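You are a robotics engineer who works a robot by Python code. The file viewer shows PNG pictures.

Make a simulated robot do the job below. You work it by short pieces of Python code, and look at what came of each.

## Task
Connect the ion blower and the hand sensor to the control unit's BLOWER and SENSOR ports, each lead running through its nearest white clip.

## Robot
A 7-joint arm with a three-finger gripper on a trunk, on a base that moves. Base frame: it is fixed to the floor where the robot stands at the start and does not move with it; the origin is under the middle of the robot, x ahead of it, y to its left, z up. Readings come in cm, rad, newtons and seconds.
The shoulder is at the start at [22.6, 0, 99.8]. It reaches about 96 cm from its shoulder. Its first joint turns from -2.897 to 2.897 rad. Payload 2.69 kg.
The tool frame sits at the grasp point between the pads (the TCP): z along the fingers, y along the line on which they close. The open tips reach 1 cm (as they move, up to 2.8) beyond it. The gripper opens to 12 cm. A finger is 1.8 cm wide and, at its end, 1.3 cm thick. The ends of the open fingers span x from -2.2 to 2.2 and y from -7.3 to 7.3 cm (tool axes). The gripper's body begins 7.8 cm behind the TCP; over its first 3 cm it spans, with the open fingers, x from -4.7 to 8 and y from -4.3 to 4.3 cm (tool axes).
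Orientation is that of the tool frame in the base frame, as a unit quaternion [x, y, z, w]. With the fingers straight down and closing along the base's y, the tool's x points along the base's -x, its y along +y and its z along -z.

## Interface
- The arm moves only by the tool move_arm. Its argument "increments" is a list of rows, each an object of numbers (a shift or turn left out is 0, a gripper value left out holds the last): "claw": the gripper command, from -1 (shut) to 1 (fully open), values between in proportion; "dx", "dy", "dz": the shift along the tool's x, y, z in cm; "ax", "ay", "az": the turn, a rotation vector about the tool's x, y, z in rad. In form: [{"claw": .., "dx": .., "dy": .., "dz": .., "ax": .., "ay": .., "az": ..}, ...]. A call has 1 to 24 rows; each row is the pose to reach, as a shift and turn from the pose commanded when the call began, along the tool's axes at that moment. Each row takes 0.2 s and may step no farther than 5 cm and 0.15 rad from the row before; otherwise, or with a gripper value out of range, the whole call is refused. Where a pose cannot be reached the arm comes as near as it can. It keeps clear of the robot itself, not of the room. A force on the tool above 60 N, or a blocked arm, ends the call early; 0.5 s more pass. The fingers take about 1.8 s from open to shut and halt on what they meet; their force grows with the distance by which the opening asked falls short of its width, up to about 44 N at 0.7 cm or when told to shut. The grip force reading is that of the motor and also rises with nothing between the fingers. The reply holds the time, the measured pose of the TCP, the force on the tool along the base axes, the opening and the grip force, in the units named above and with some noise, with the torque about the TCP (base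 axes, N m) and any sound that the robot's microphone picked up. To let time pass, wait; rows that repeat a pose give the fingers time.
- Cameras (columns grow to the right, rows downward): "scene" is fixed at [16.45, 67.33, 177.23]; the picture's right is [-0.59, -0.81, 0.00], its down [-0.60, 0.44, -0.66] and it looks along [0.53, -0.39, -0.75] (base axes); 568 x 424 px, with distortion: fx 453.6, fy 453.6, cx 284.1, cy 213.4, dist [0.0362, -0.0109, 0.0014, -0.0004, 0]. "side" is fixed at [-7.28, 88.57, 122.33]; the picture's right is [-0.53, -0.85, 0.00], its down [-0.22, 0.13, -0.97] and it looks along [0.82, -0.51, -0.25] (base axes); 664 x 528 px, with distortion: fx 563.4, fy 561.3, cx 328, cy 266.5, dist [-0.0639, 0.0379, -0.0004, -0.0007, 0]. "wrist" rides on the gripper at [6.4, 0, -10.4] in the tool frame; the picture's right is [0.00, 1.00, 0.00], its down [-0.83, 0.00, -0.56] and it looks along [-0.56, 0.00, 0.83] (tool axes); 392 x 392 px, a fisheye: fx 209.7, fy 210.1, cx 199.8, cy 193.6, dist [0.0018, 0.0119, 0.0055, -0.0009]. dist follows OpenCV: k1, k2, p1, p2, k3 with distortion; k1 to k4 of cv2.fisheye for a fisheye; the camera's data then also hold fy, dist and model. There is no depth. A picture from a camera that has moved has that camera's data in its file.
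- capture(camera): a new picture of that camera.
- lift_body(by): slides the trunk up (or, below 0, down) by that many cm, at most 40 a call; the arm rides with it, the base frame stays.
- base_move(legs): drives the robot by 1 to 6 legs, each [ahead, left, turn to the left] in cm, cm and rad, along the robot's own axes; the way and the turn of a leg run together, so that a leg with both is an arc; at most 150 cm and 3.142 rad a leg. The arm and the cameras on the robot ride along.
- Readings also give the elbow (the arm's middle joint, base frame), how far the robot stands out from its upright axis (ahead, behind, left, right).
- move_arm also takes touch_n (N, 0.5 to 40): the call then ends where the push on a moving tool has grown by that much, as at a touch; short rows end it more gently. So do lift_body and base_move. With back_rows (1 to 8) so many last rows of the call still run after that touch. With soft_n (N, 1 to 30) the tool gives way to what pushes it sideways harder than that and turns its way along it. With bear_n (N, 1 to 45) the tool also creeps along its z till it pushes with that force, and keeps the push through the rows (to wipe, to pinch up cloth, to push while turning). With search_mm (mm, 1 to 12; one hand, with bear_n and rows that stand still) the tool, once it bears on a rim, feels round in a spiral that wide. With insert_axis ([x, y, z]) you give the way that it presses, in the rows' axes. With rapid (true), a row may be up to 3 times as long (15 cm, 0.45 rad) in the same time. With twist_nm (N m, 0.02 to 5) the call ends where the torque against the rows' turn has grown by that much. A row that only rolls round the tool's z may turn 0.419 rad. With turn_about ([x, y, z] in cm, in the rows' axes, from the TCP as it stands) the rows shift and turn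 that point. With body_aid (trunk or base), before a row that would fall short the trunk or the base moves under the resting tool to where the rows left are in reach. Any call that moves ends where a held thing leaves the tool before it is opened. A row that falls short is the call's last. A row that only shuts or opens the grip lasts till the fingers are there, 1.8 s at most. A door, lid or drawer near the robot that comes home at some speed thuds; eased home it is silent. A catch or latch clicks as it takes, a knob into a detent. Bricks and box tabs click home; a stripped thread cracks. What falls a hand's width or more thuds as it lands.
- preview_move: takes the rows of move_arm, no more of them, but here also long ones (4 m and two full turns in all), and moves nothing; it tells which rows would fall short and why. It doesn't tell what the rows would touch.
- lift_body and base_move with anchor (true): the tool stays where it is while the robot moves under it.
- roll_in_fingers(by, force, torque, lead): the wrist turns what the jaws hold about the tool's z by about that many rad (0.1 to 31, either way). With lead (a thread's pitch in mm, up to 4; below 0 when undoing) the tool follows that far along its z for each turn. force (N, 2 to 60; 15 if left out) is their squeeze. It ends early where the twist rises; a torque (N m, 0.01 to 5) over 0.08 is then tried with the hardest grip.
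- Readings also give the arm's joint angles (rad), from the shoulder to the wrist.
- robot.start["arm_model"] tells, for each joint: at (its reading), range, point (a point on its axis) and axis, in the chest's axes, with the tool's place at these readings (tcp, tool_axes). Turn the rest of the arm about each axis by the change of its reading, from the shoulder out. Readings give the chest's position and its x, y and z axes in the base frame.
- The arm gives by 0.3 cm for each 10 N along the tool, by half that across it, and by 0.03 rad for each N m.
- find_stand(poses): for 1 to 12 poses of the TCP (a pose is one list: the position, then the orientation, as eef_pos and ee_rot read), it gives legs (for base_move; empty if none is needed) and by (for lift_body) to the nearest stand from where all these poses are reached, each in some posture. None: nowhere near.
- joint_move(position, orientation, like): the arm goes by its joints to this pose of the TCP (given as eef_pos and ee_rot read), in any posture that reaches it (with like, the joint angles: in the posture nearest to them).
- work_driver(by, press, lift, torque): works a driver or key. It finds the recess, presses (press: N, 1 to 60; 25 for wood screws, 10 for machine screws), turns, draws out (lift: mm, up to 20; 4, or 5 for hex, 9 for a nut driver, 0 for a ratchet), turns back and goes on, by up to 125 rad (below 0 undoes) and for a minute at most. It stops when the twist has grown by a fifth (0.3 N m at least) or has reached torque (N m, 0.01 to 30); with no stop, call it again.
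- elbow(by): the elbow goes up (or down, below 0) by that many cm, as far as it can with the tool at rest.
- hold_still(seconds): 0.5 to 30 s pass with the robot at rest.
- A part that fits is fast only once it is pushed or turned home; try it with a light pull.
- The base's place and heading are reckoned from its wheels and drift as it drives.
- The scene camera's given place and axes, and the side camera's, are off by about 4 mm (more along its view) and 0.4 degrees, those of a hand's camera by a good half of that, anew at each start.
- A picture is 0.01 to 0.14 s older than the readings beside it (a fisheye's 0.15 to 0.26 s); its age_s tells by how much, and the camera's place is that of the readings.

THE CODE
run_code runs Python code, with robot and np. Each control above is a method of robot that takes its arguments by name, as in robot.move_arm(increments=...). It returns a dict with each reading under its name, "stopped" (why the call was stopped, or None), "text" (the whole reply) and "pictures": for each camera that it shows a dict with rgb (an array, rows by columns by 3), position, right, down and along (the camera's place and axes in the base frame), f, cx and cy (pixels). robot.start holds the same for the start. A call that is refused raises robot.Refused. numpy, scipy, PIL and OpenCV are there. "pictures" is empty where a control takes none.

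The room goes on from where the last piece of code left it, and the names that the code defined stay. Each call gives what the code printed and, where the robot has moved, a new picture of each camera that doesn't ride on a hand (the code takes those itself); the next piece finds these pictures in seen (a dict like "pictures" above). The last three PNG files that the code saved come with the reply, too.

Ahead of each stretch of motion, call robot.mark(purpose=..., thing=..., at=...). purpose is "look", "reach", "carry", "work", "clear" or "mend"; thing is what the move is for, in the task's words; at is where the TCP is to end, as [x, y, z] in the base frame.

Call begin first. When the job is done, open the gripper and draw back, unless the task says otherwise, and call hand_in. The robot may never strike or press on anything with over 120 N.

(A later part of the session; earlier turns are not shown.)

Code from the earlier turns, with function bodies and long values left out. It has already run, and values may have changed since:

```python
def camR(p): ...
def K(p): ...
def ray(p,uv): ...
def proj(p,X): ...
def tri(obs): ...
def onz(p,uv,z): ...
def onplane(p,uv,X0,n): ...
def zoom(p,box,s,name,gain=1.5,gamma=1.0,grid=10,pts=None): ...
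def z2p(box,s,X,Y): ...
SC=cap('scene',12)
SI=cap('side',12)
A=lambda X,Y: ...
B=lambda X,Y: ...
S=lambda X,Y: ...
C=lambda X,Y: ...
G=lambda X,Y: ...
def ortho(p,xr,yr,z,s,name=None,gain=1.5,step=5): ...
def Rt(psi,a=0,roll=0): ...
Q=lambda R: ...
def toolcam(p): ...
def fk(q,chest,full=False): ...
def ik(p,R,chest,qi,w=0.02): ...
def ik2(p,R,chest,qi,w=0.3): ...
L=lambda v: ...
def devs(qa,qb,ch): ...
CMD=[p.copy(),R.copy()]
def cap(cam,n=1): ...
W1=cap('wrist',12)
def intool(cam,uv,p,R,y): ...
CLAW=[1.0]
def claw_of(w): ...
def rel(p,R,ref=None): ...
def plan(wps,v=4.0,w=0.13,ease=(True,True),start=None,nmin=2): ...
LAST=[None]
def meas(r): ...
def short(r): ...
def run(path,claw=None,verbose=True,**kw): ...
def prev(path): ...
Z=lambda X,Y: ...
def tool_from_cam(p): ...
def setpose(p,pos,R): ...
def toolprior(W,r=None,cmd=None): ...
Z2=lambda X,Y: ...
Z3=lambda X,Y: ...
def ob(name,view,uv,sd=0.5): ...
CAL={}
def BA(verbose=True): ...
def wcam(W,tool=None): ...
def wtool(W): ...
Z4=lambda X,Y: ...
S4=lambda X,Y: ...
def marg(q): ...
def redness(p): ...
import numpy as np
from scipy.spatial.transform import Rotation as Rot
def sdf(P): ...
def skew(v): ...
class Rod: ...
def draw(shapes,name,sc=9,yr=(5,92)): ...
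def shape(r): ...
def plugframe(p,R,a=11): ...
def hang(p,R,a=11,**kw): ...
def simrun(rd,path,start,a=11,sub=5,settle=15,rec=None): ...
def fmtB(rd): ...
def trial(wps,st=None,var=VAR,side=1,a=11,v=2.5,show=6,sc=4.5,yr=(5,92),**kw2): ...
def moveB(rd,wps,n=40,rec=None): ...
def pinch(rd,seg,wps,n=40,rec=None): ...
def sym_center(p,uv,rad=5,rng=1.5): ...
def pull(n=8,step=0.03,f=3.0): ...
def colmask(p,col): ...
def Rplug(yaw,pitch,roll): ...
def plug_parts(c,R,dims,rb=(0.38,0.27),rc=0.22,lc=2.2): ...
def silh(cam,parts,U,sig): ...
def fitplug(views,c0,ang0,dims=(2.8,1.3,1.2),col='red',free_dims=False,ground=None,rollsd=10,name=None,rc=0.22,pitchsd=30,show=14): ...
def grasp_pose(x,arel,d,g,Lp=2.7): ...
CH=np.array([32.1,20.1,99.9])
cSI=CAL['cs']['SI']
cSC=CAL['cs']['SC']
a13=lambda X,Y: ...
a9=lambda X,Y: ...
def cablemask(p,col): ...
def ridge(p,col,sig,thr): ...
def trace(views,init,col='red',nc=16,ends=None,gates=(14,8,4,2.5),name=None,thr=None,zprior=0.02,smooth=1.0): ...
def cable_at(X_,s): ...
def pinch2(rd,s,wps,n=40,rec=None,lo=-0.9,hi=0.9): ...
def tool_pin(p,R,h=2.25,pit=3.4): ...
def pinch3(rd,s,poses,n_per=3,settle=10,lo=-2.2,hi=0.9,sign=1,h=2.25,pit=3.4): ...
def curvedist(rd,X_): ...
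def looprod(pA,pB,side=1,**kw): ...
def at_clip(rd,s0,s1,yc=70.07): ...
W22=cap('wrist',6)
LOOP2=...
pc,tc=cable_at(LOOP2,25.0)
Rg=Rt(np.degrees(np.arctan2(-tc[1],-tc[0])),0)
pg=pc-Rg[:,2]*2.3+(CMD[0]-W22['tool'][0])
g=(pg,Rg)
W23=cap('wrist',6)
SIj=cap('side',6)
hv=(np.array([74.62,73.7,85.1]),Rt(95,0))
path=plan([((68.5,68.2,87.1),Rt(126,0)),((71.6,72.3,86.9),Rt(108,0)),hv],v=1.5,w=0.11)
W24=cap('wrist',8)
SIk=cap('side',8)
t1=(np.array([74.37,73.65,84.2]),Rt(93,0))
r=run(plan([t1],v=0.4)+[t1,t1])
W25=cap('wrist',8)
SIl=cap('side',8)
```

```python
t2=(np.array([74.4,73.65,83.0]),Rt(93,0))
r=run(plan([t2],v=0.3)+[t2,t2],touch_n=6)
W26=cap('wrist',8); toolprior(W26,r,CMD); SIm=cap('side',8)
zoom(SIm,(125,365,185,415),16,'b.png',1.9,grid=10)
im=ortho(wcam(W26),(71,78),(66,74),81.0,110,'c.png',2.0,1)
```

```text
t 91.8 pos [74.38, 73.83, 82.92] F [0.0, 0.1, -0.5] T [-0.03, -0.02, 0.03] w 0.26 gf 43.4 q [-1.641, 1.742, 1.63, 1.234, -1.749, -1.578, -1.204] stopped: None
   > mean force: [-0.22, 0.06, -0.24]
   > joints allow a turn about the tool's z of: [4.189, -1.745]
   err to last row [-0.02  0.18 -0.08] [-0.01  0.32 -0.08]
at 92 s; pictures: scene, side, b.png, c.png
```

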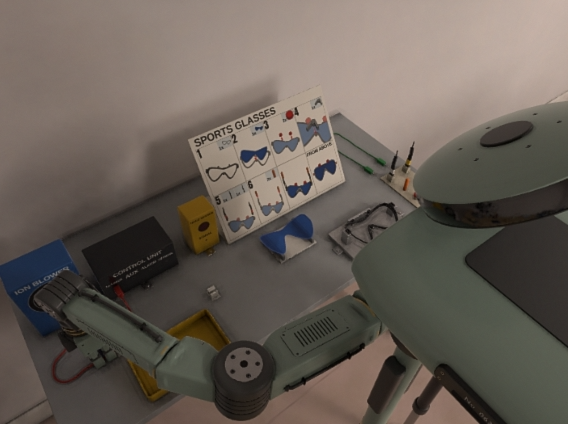

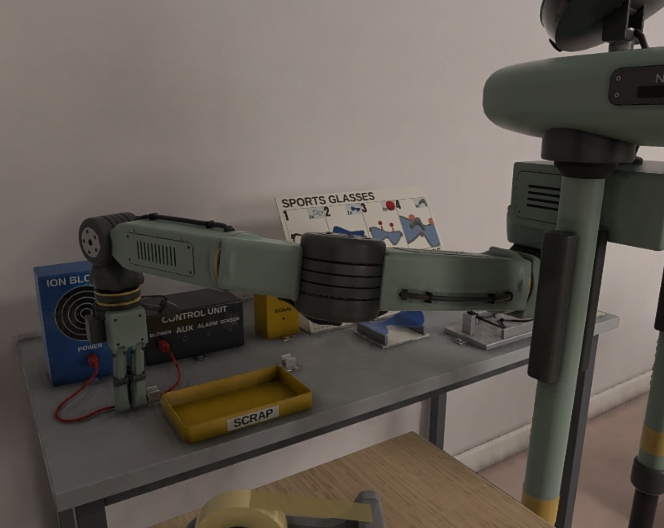

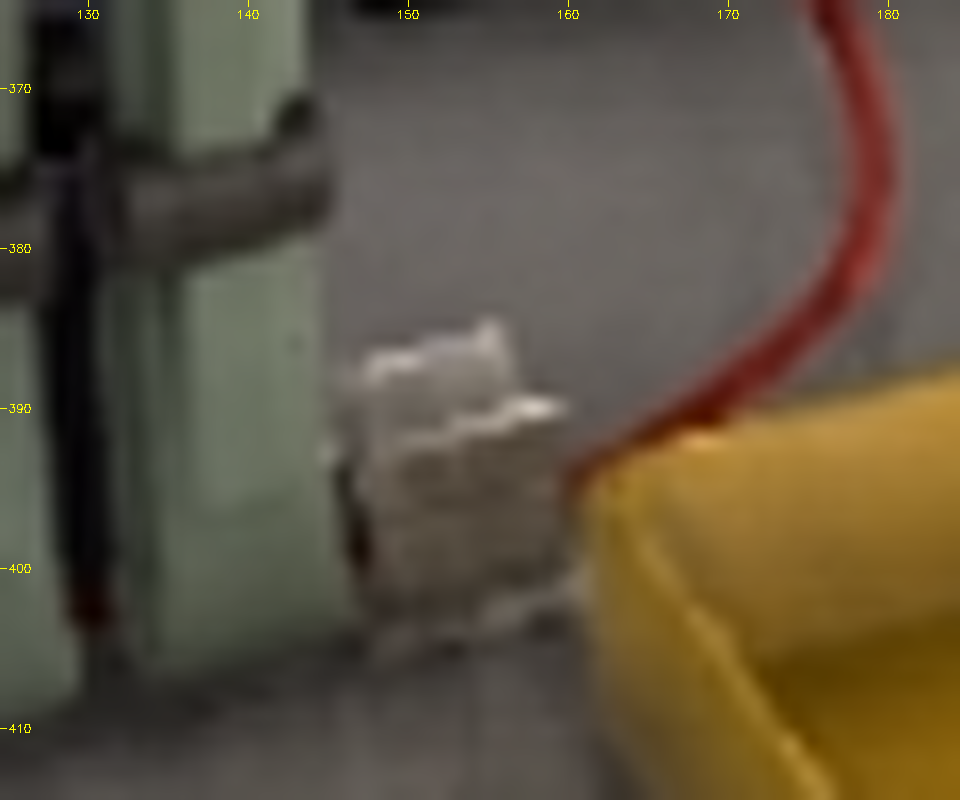

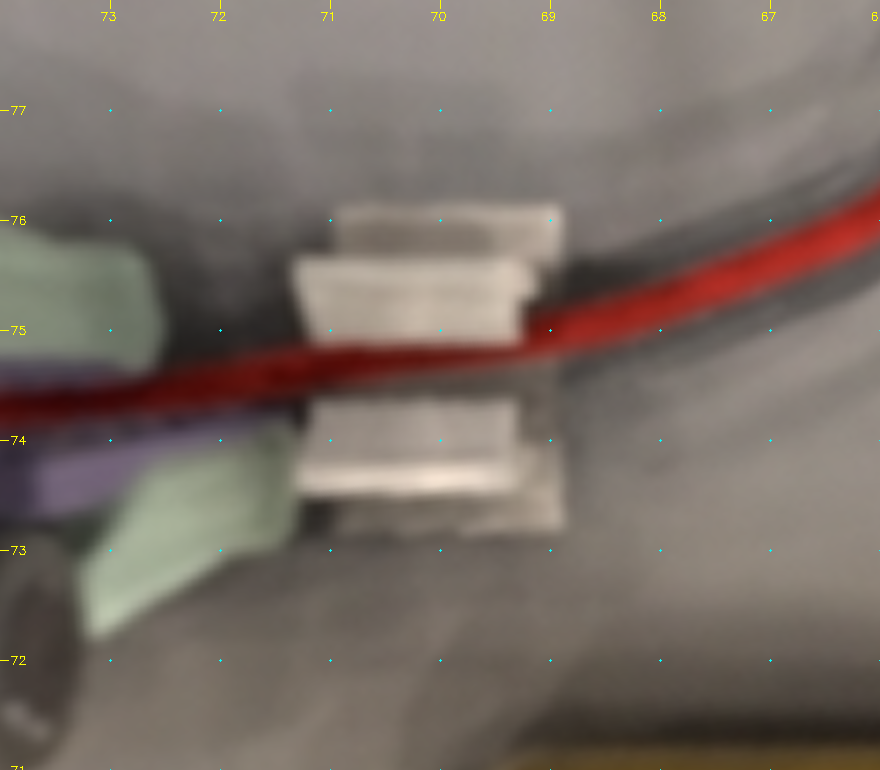

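```python
robot.mark(purpose="clear",thing="red lead in the left white clip",at=[74.0,73.9,88])
t3=(np.array([74.1,73.7,83.0]),Rt(93,0))
r=run([t3,t3,t3],claw=[-1,claw_of(2.4),claw_of(2.4)])
W27=cap('wrist',6); toolprior(W27,r,CMD); SIn=cap('side',6)
zoom(SIn,(45,330,205,440),8,'b.png',1.9,grid=10)
im=ortho(wcam(W27),(70,79),(65,77),81.0,80,'c.png',2.0,1)
```

```text
t 92.9 pos [74.09, 73.87, 82.95] F [-0.2, -0.2, 0.1] T [-0.01, -0.05, -0.02] w 2.47 gf 0.4 q [-1.648, 1.74, 1.63, 1.239, -1.747, -1.578, -1.203] stopped: None
   > mean force: [0.39, 0.06, 0.19]
   > joints allow a turn about the tool's z of: [4.189, -1.745]
   err to last row [-0.01  0.17 -0.05] [-0.01  0.32 -0.08]
at 93 s; pictures: scene, side, b.png, c.png
```

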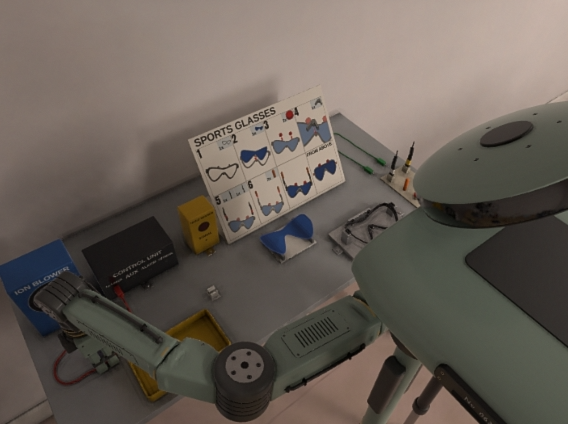

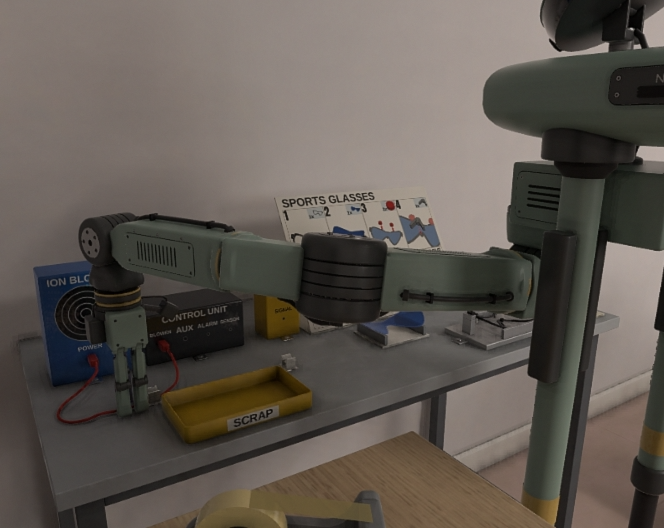

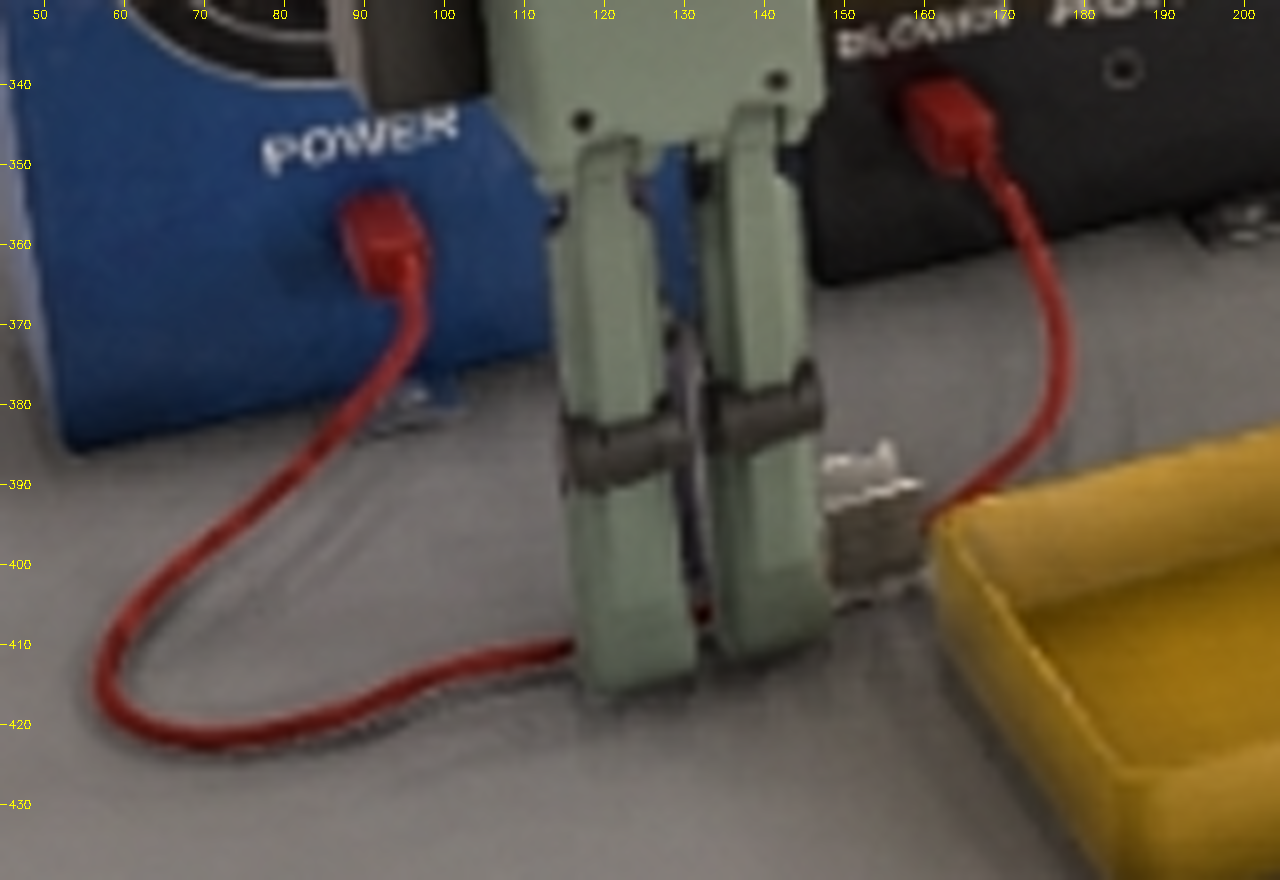

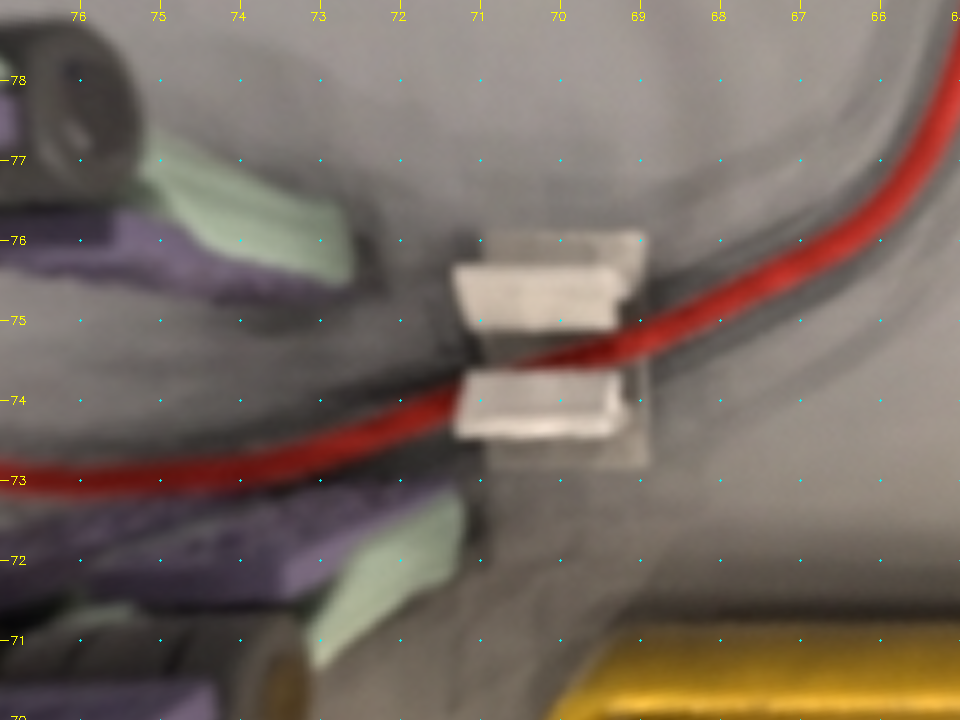

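```python
xG2=fitplug([(cSI,SI),(cSC,SC)],(85.6,-21.5,80.5),(180,0,0),dims=(2.6,1.2,1.05),col='green',free_dims=True,ground=80,rollsd=0.1,pitchsd=0.1,name='a.png',rc=0.17); print('G2',xG2)
xG1=fitplug([(cSI,SI),(cSC,SC)],(85.1,-15.45,80.5),(180,0,0),dims=(2.6,1.2,1.05),col='green',free_dims=True,ground=80,rollsd=0.1,pitchsd=0.1,name='b.png',rc=0.17); print('G1',xG1)
c1=setpose(W1,*(lambda a:(a[0]+a[1]@CAL['pc'],a[1]@CAL['Rc']))(tool_from_cam(W1)))
ortho(c1,(72,113),(-32,-2),80.3,25,'c.png',1.4,5)
p0,R0=CMD[0].copy(),CMD[1].copy()
s1=(p0+[-0.8,0.5,0],R0); s2=(p0+[-1.2,0.6,4.5],R0)
hG=(np.array([86.8,-21.5,87.3]),Rt(180,3))
wps=[s2,((72.5,62,95),Rt(60,0)),((72,35,100),Rt(-20,0)),((75,5,101),Rt(-100,0)),((83,-18.5,99.5),Rt(-165,2)),((86.6,-21.5,92),Rt(-180,3)),hG]
pathG=plan(wps,start=s1,v=4.3,w=0.14); print(len(pathG)); prev([s1]+pathG)
q=np.array(LAST[0]['joint angles'])
for p_,R_ in wps:
    q,e=ik2(np.array(p_,float),R_,CH,q,w=0.5); pts=fk(q,CH,True)[2]; print(p_,q,round(e,2),pts[3].round(),pts[5].round())
```

```text
G2 [ 85.47 -21.34  80.47 185.65   0.    -0.     2.29   1.3    0.94]
G1 [ 84.98 -15.36  80.51 185.43   0.    -0.     2.3    1.18   1.02]
39
would fall short: row 16, 17, 18, 19, 20, 21, 22, 23, 24 (row 16: joint 2, 7 at its end (1 is at the shoulder); short by 1.5 cm and 2.95 rad; another posture of the arm reaches the last pose; with body_aid the robot looks for a place from which the rows are in reach)
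[72.9 74.3 87.5] [-1.67  1.78  1.56  1.2  -1.76 -1.66 -1.17] 0.0 [ 42.  56. 107.] [ 73.  74. 111.]
(72.5, 62, 95) [-1.79  1.87  1.38  1.61 -1.88 -1.74 -0.92] 0.0 [ 38.  54. 111.] [ 73.  62. 119.]
(72, 35, 100) [-1.65  1.91  1.04  2.13 -2.15 -1.79 -0.3 ] 0.0 [ 43.  54. 114.] [ 72.  35. 124.]
(75, 5, 101) [-0.7   1.93  1.08  2.04 -2.13 -1.81  0.25] 0.0 [ 69.  39. 114.] [ 75.   5. 125.]
(83, -18.5, 99.5) [ 0.03  1.93  1.39  1.32 -1.92 -1.82  1.45] 0.0 [ 75.  15. 113.] [ 84. -18. 123.]
(86.6, -21.5, 92) [ 0.13  1.83  1.52  1.18 -1.85 -1.73  1.8 ] 0.0 [ 76.  12. 109.] [ 88. -22. 116.]
[ 86.8 -21.5  87.3] [ 0.11  1.77  1.56  1.23 -1.81 -1.66  1.79] 0.0 [ 77.  13. 107.] [ 88. -22. 111.]
at 93 s; pictures: scene, side, a.png, b.png, c.png
```

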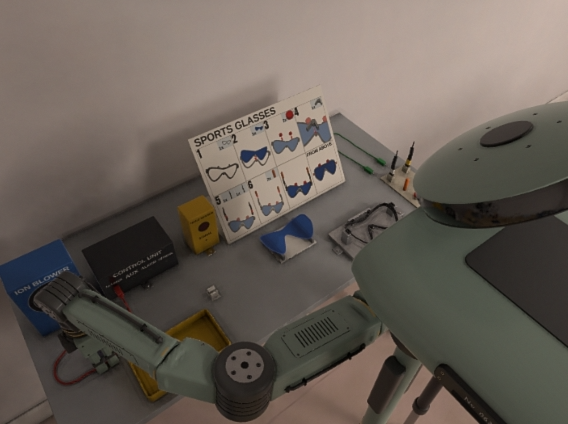

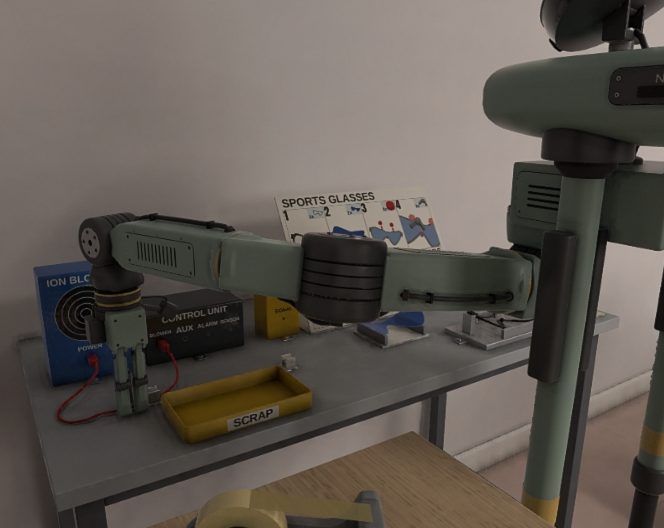

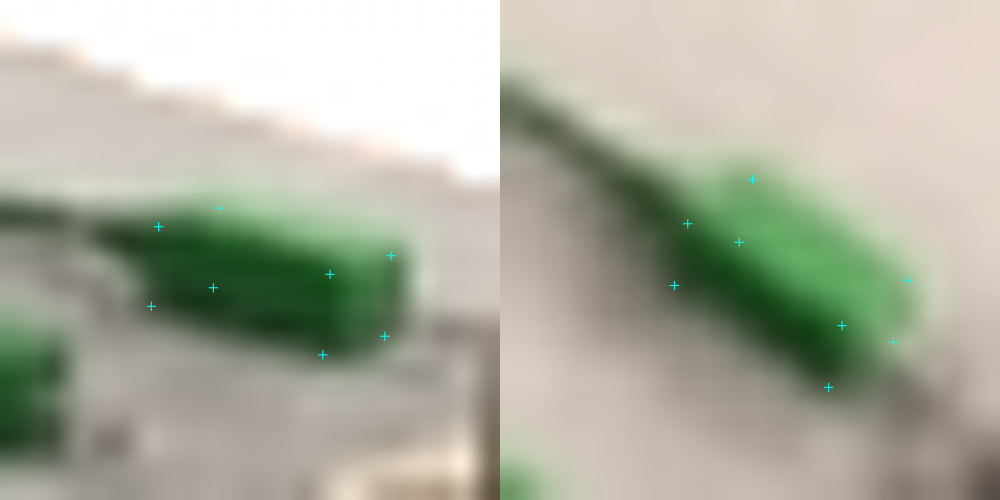

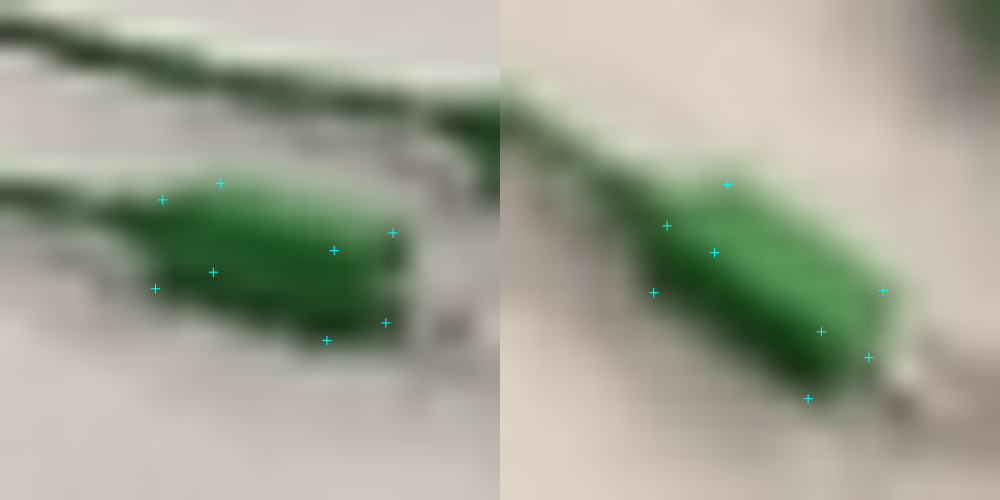

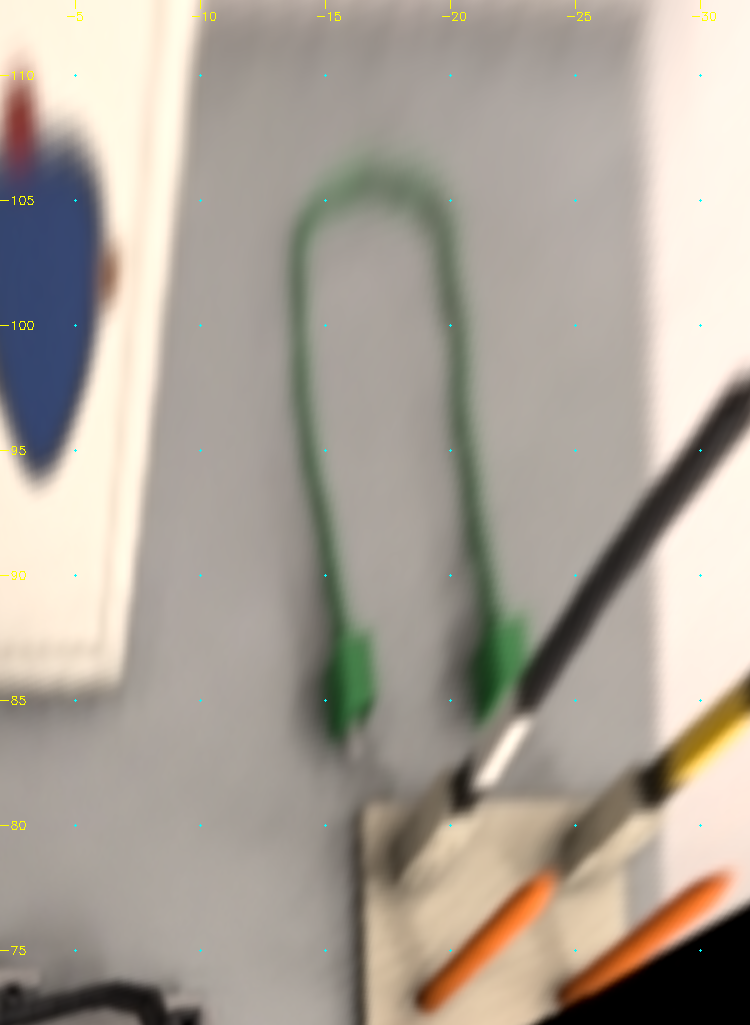

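```python
def rows_of(path,cl=None):
    rows=[];last=np.zeros(3)
    for k,(p_,R_) in enumerate(path):
        d=rel(p_,R_); a=np.array([d['ax'],d['ay'],d['az']]); n=np.linalg.norm(a)
        if n>1e-6:
            a=min([a+a/n*2*np.pi*j for j in (-1,0,1)],key=lambda b:np.linalg.norm(b-last))
        last=a; d.update(ax=float(a[0]),ay=float(a[1]),az=float(a[2]))
        if cl is not None: d['claw']=float(cl[k])
        rows.append(d)
    return rows
def prev(path):
    n=len(path); I=np.unique(np.linspace(0,n-1,min(n,24)).round().astype(int)); rows=rows_of(path)
    t=robot.preview_move(increments=[rows[i] for i in I])['text']; print(t); return t.startswith('every')
def run(path,claw=None,verbose=True,**kw):
    n=len(path)
    cl=[CLAW[0]]*n if claw is None else ([claw]*n if np.isscalar(claw) else list(claw))
    k=int(np.ceil(n/24)); idx=np.array_split(np.arange(n),k)
    for I in idx:
        r=robot.move_arm(increments=rows_of([path[i] for i in I],[cl[i] for i in I]),**kw); LAST[0]=r; CLAW[0]=cl[I[-1]]
        pm,Rm=meas(r)
        if r['stopped']: CMD[0],CMD[1]=pm,Rm; break
        CMD[0],CMD[1]=np.array(path[I[-1]][0],float),path[I[-1]][1]
    if verbose:
        short(r); print('   elbow',r['elbow'],'err to last row',pm-path[-1][0],np.degrees(Rot.from_matrix(Rm@path[-1][1].T).as_rotvec()))
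    return r
prev([s1]+pathG)
```

```text
every row is in reach
at 93 s; pictures: scene, side
```

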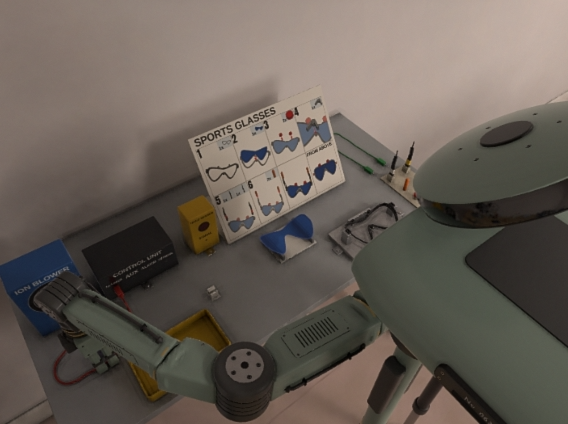

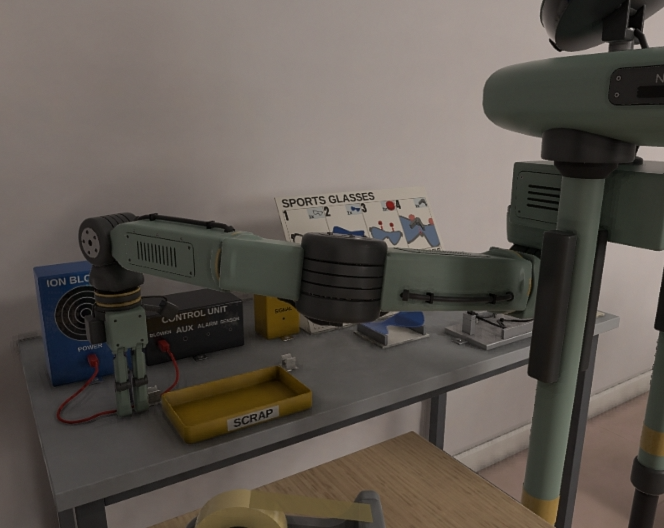

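```python
robot.mark(purpose="clear",thing="red lead in the left white clip",at=L(s2[0]))
r=run([(p0+[-0.4,0.3,0],R0),(p0+[-0.9,0.55,0.2],R0),(p0+[-1.2,0.6,1.3],R0),(p0+[-1.2,0.6,3.2],R0),s2],claw=claw_of(4.0))
W28=cap('wrist',6); toolprior(W28,r,CMD); SIo=cap('side',6)
zoom(SIo,(45,330,205,440),8,'b.png',1.9,grid=10)
zoom(W28,(0,0,392,300),3,'a.png',1.4,grid=20)
im=ortho(wcam(W28),(70,79),(65,77),81.0,80,'c.png',2.0,1)
```

```text
t 94.4 pos [72.86, 74.48, 87.35] F [0.1, 0.1, 0.4] T [-0.04, 0.01, 0.0] w 4.08 gf 0.1 q [-1.66, 1.803, 1.595, 1.204, -1.794, -1.637, -1.164] stopped: None
   > joints allow a turn about the tool's z of: [4.189, -1.745]
   elbow [42.37, 55.37, 107.98] err to last row [-0.04  0.18 -0.15] [-0.01  0.32 -0.08]
at 94 s; pictures: scene, side, b.png, a.png, c.png
```

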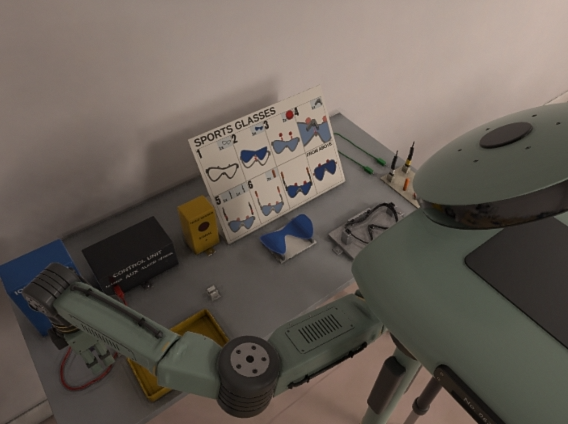

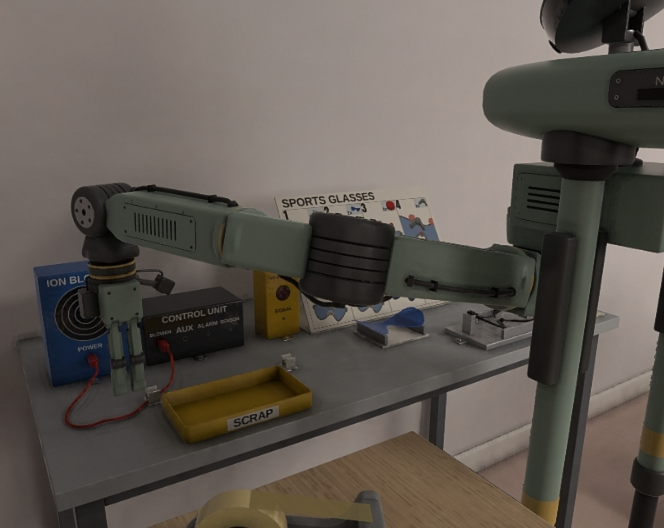

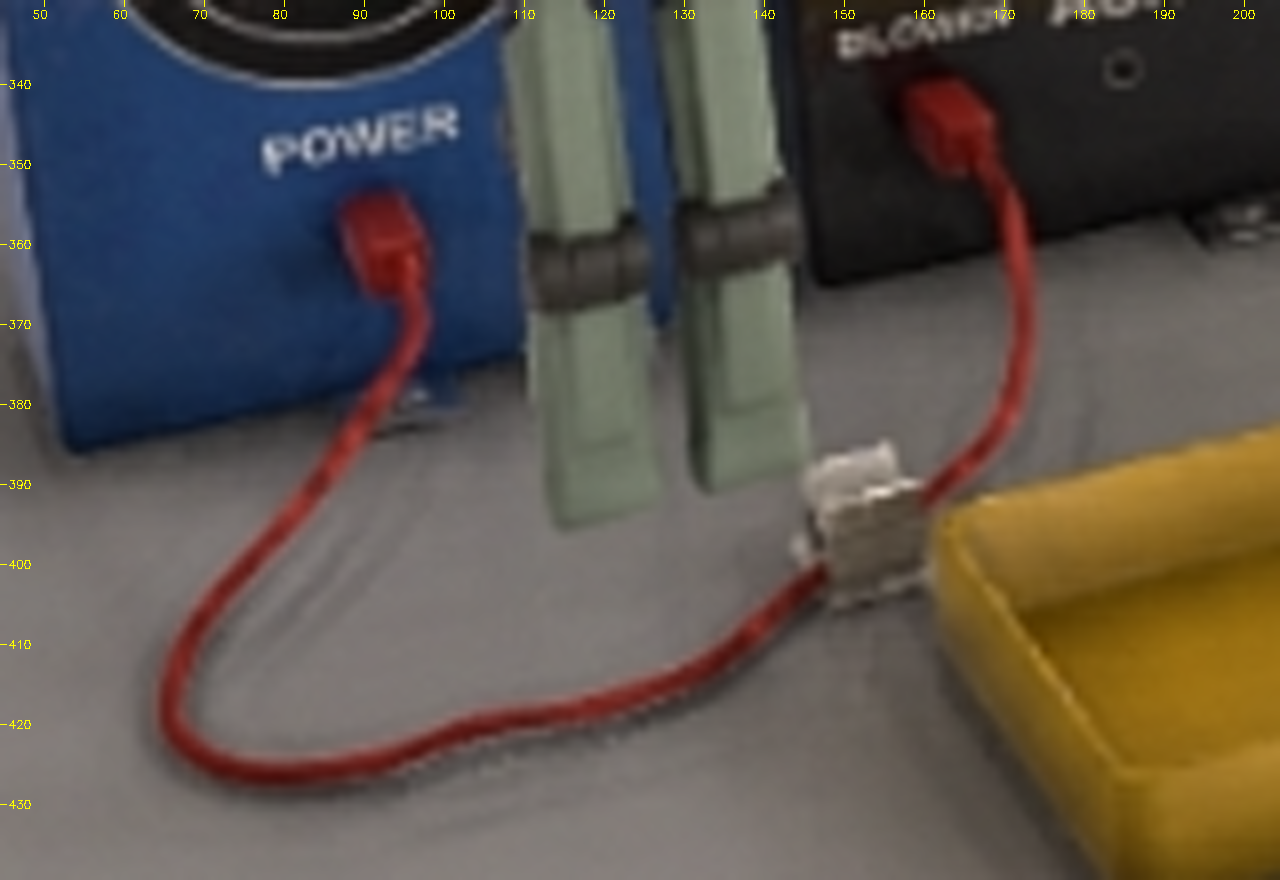

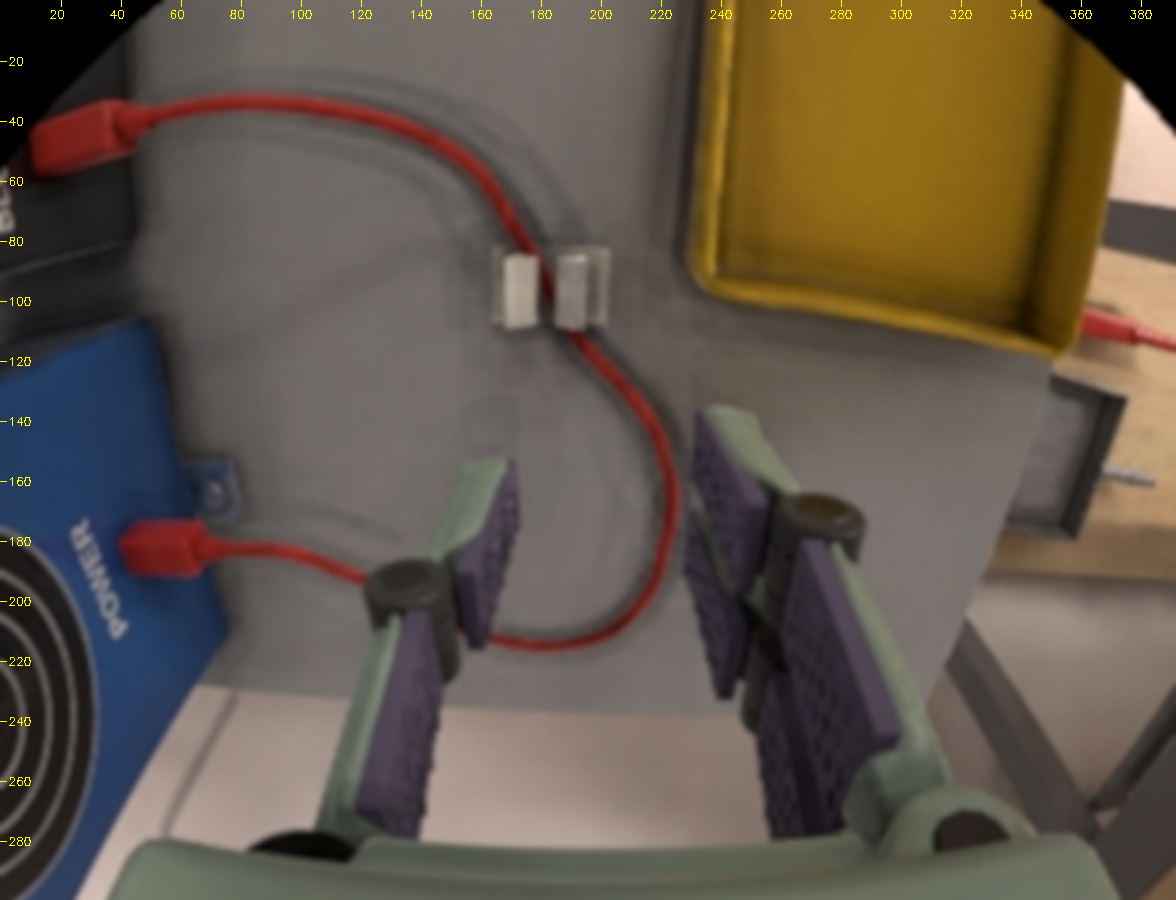

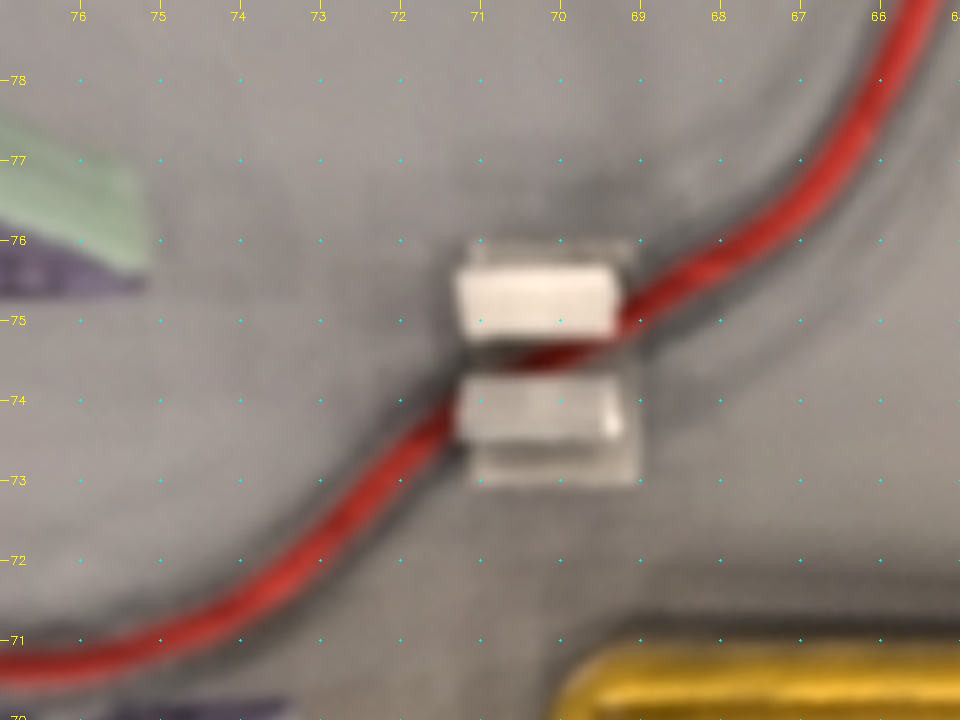

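```python
print(CMD, CLAW)
import inspect
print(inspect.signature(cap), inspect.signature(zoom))
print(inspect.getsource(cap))
SCn=cap('scene',6); SIn=cap('side',6)
zoom(SCn,(0,0,568,424),2,'a.png',1.3,grid=50)
zoom(SIn,(0,0,664,528),2,'b.png',1.3,grid=50)
print(xG1,xG2)
```

```text
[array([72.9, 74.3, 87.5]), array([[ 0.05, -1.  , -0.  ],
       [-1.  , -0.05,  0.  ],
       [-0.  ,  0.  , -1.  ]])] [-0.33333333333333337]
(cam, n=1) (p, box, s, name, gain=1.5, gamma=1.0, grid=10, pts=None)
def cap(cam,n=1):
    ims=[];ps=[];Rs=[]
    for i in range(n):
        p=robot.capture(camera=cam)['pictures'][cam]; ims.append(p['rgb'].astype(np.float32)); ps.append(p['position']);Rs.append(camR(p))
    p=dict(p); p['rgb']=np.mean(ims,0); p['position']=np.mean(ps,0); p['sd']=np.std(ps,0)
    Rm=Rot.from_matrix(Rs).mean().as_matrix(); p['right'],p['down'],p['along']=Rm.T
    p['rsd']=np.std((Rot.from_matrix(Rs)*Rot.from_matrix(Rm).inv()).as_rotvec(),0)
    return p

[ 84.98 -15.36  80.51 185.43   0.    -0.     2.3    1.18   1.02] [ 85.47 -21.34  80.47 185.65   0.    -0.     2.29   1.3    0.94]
at 94 s; pictures: a.png, b.png
```

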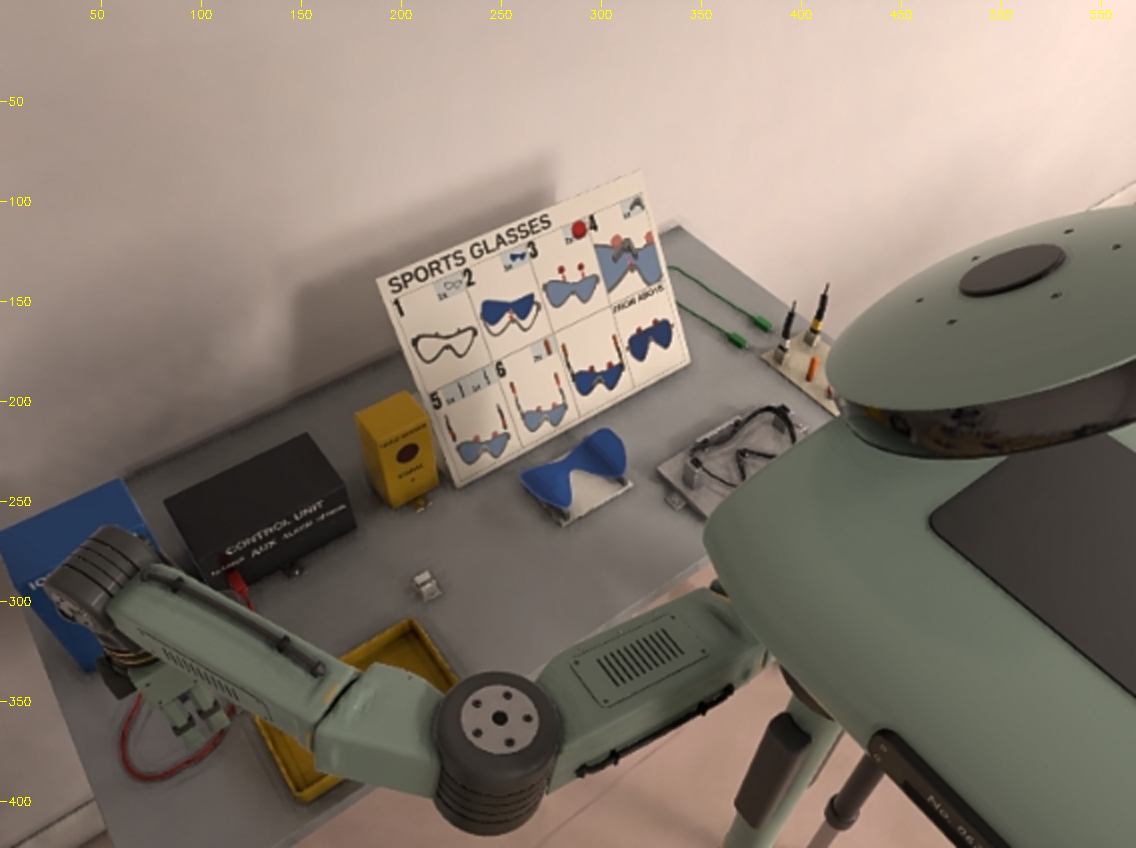

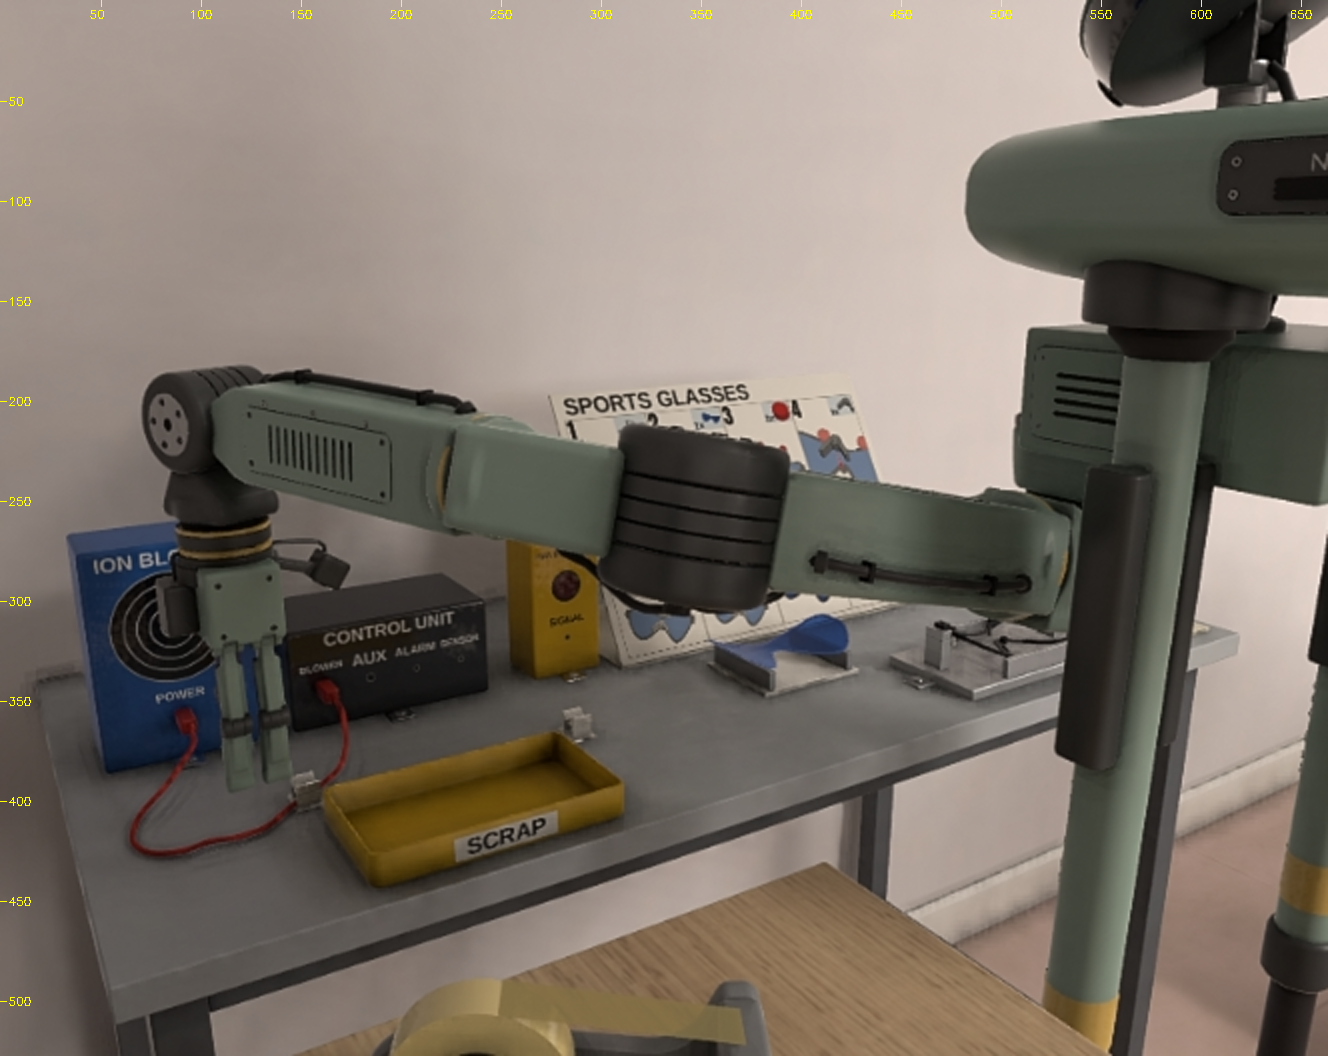

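```python
hG=(np.array([86.6,-21.3,87.3]),Rt(185.5,3))
wps=[((72.5,62,95),Rt(60,0)),((72,35,100),Rt(-20,0)),((75,5,101),Rt(-100,0)),((83,-18.5,99.5),Rt(-162,2)),((86.4,-21.3,92),Rt(-174.5,3)),hG]
pathG=plan(wps,v=4.3,w=0.14)
print(len(pathG))
for p_,R_ in pathG[::2]: print(p_.round(1), round(np.degrees(np.arctan2(-R_[1,0],-R_[0,0])),1))
prev(pathG)
```

```text
37
[72.9 73.1 88.4] 89.8
[72.7 67.7 92.2] 75.5
[72.5 61.9 95. ] 59.7
[72.4 56.4 96.6] 43.8
[72.2 51.1 97.8] 27.9
[72.1 45.9 98.8] 12.1
[72.  40.6 99.5] -3.8
[ 72.   35.1 100. ] -19.7
[ 72.2  29.4 100.3] -35.5
[ 72.6  23.5 100.6] -51.4
[ 73.2  17.4 100.8] -67.3
[ 74.   11.4 100.9] -83.2
[ 74.9   5.4 101. ] -99.0
[ 76.2  -1.1 100.9] -114.9
[ 78.1  -7.9 100.7] -130.7
[ 80.5 -14.  100.2] -146.6
[ 83.1 -18.6  99.4] -162.5
[ 86.4 -21.3  92.4] -173.9
[ 86.6 -21.3  87.3] -174.5
every row is in reach
at 94 s; pictures: scene, side
```

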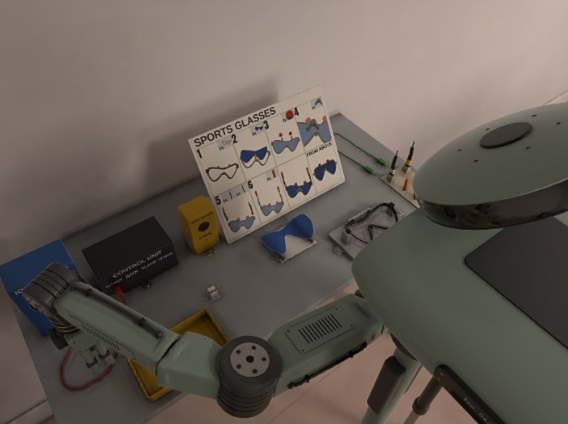

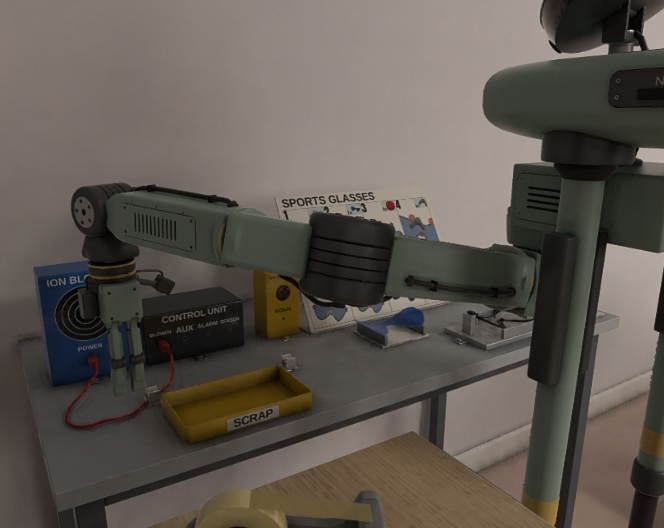

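```python
robot.mark(purpose='reach',thing='green lead plug (hand sensor lead)',at=[86.6,-21.3,83.0])
n=len(pathG)
cl=list(np.linspace(CLAW[0],claw_of(3.2),n))
r=run(pathG,cl)
W30=cap('wrist',5); toolprior(W30,r,CMD)
SIp=cap('side',4); SCp=cap('scene',4)
zoom(W30,(0,0,392,392),3,'a.png',1.6,grid=50)
ortho(wcam(W30),(76,108),(-30,-4),80.5,30,'b.png',gain=1.8,step=2);
```

```text
t 102.8 pos [86.05, -21.16, 86.91] F [-0.7, 0.1, 1.1] T [-0.01, -0.01, -0.02] w 3.19 gf 0.1 q [0.108, 1.71, 1.468, 1.262, -1.731, -1.719, 1.662] stopped: None
   > joints allow a turn about the tool's z of: [1.222, -4.887]
   elbow [76.94, 13.46, 105.34] err to last row [-0.55  0.14 -0.39] [ 0.24  0.34 -0.11]
at 103 s; pictures: scene, side, a.png, b.png
```

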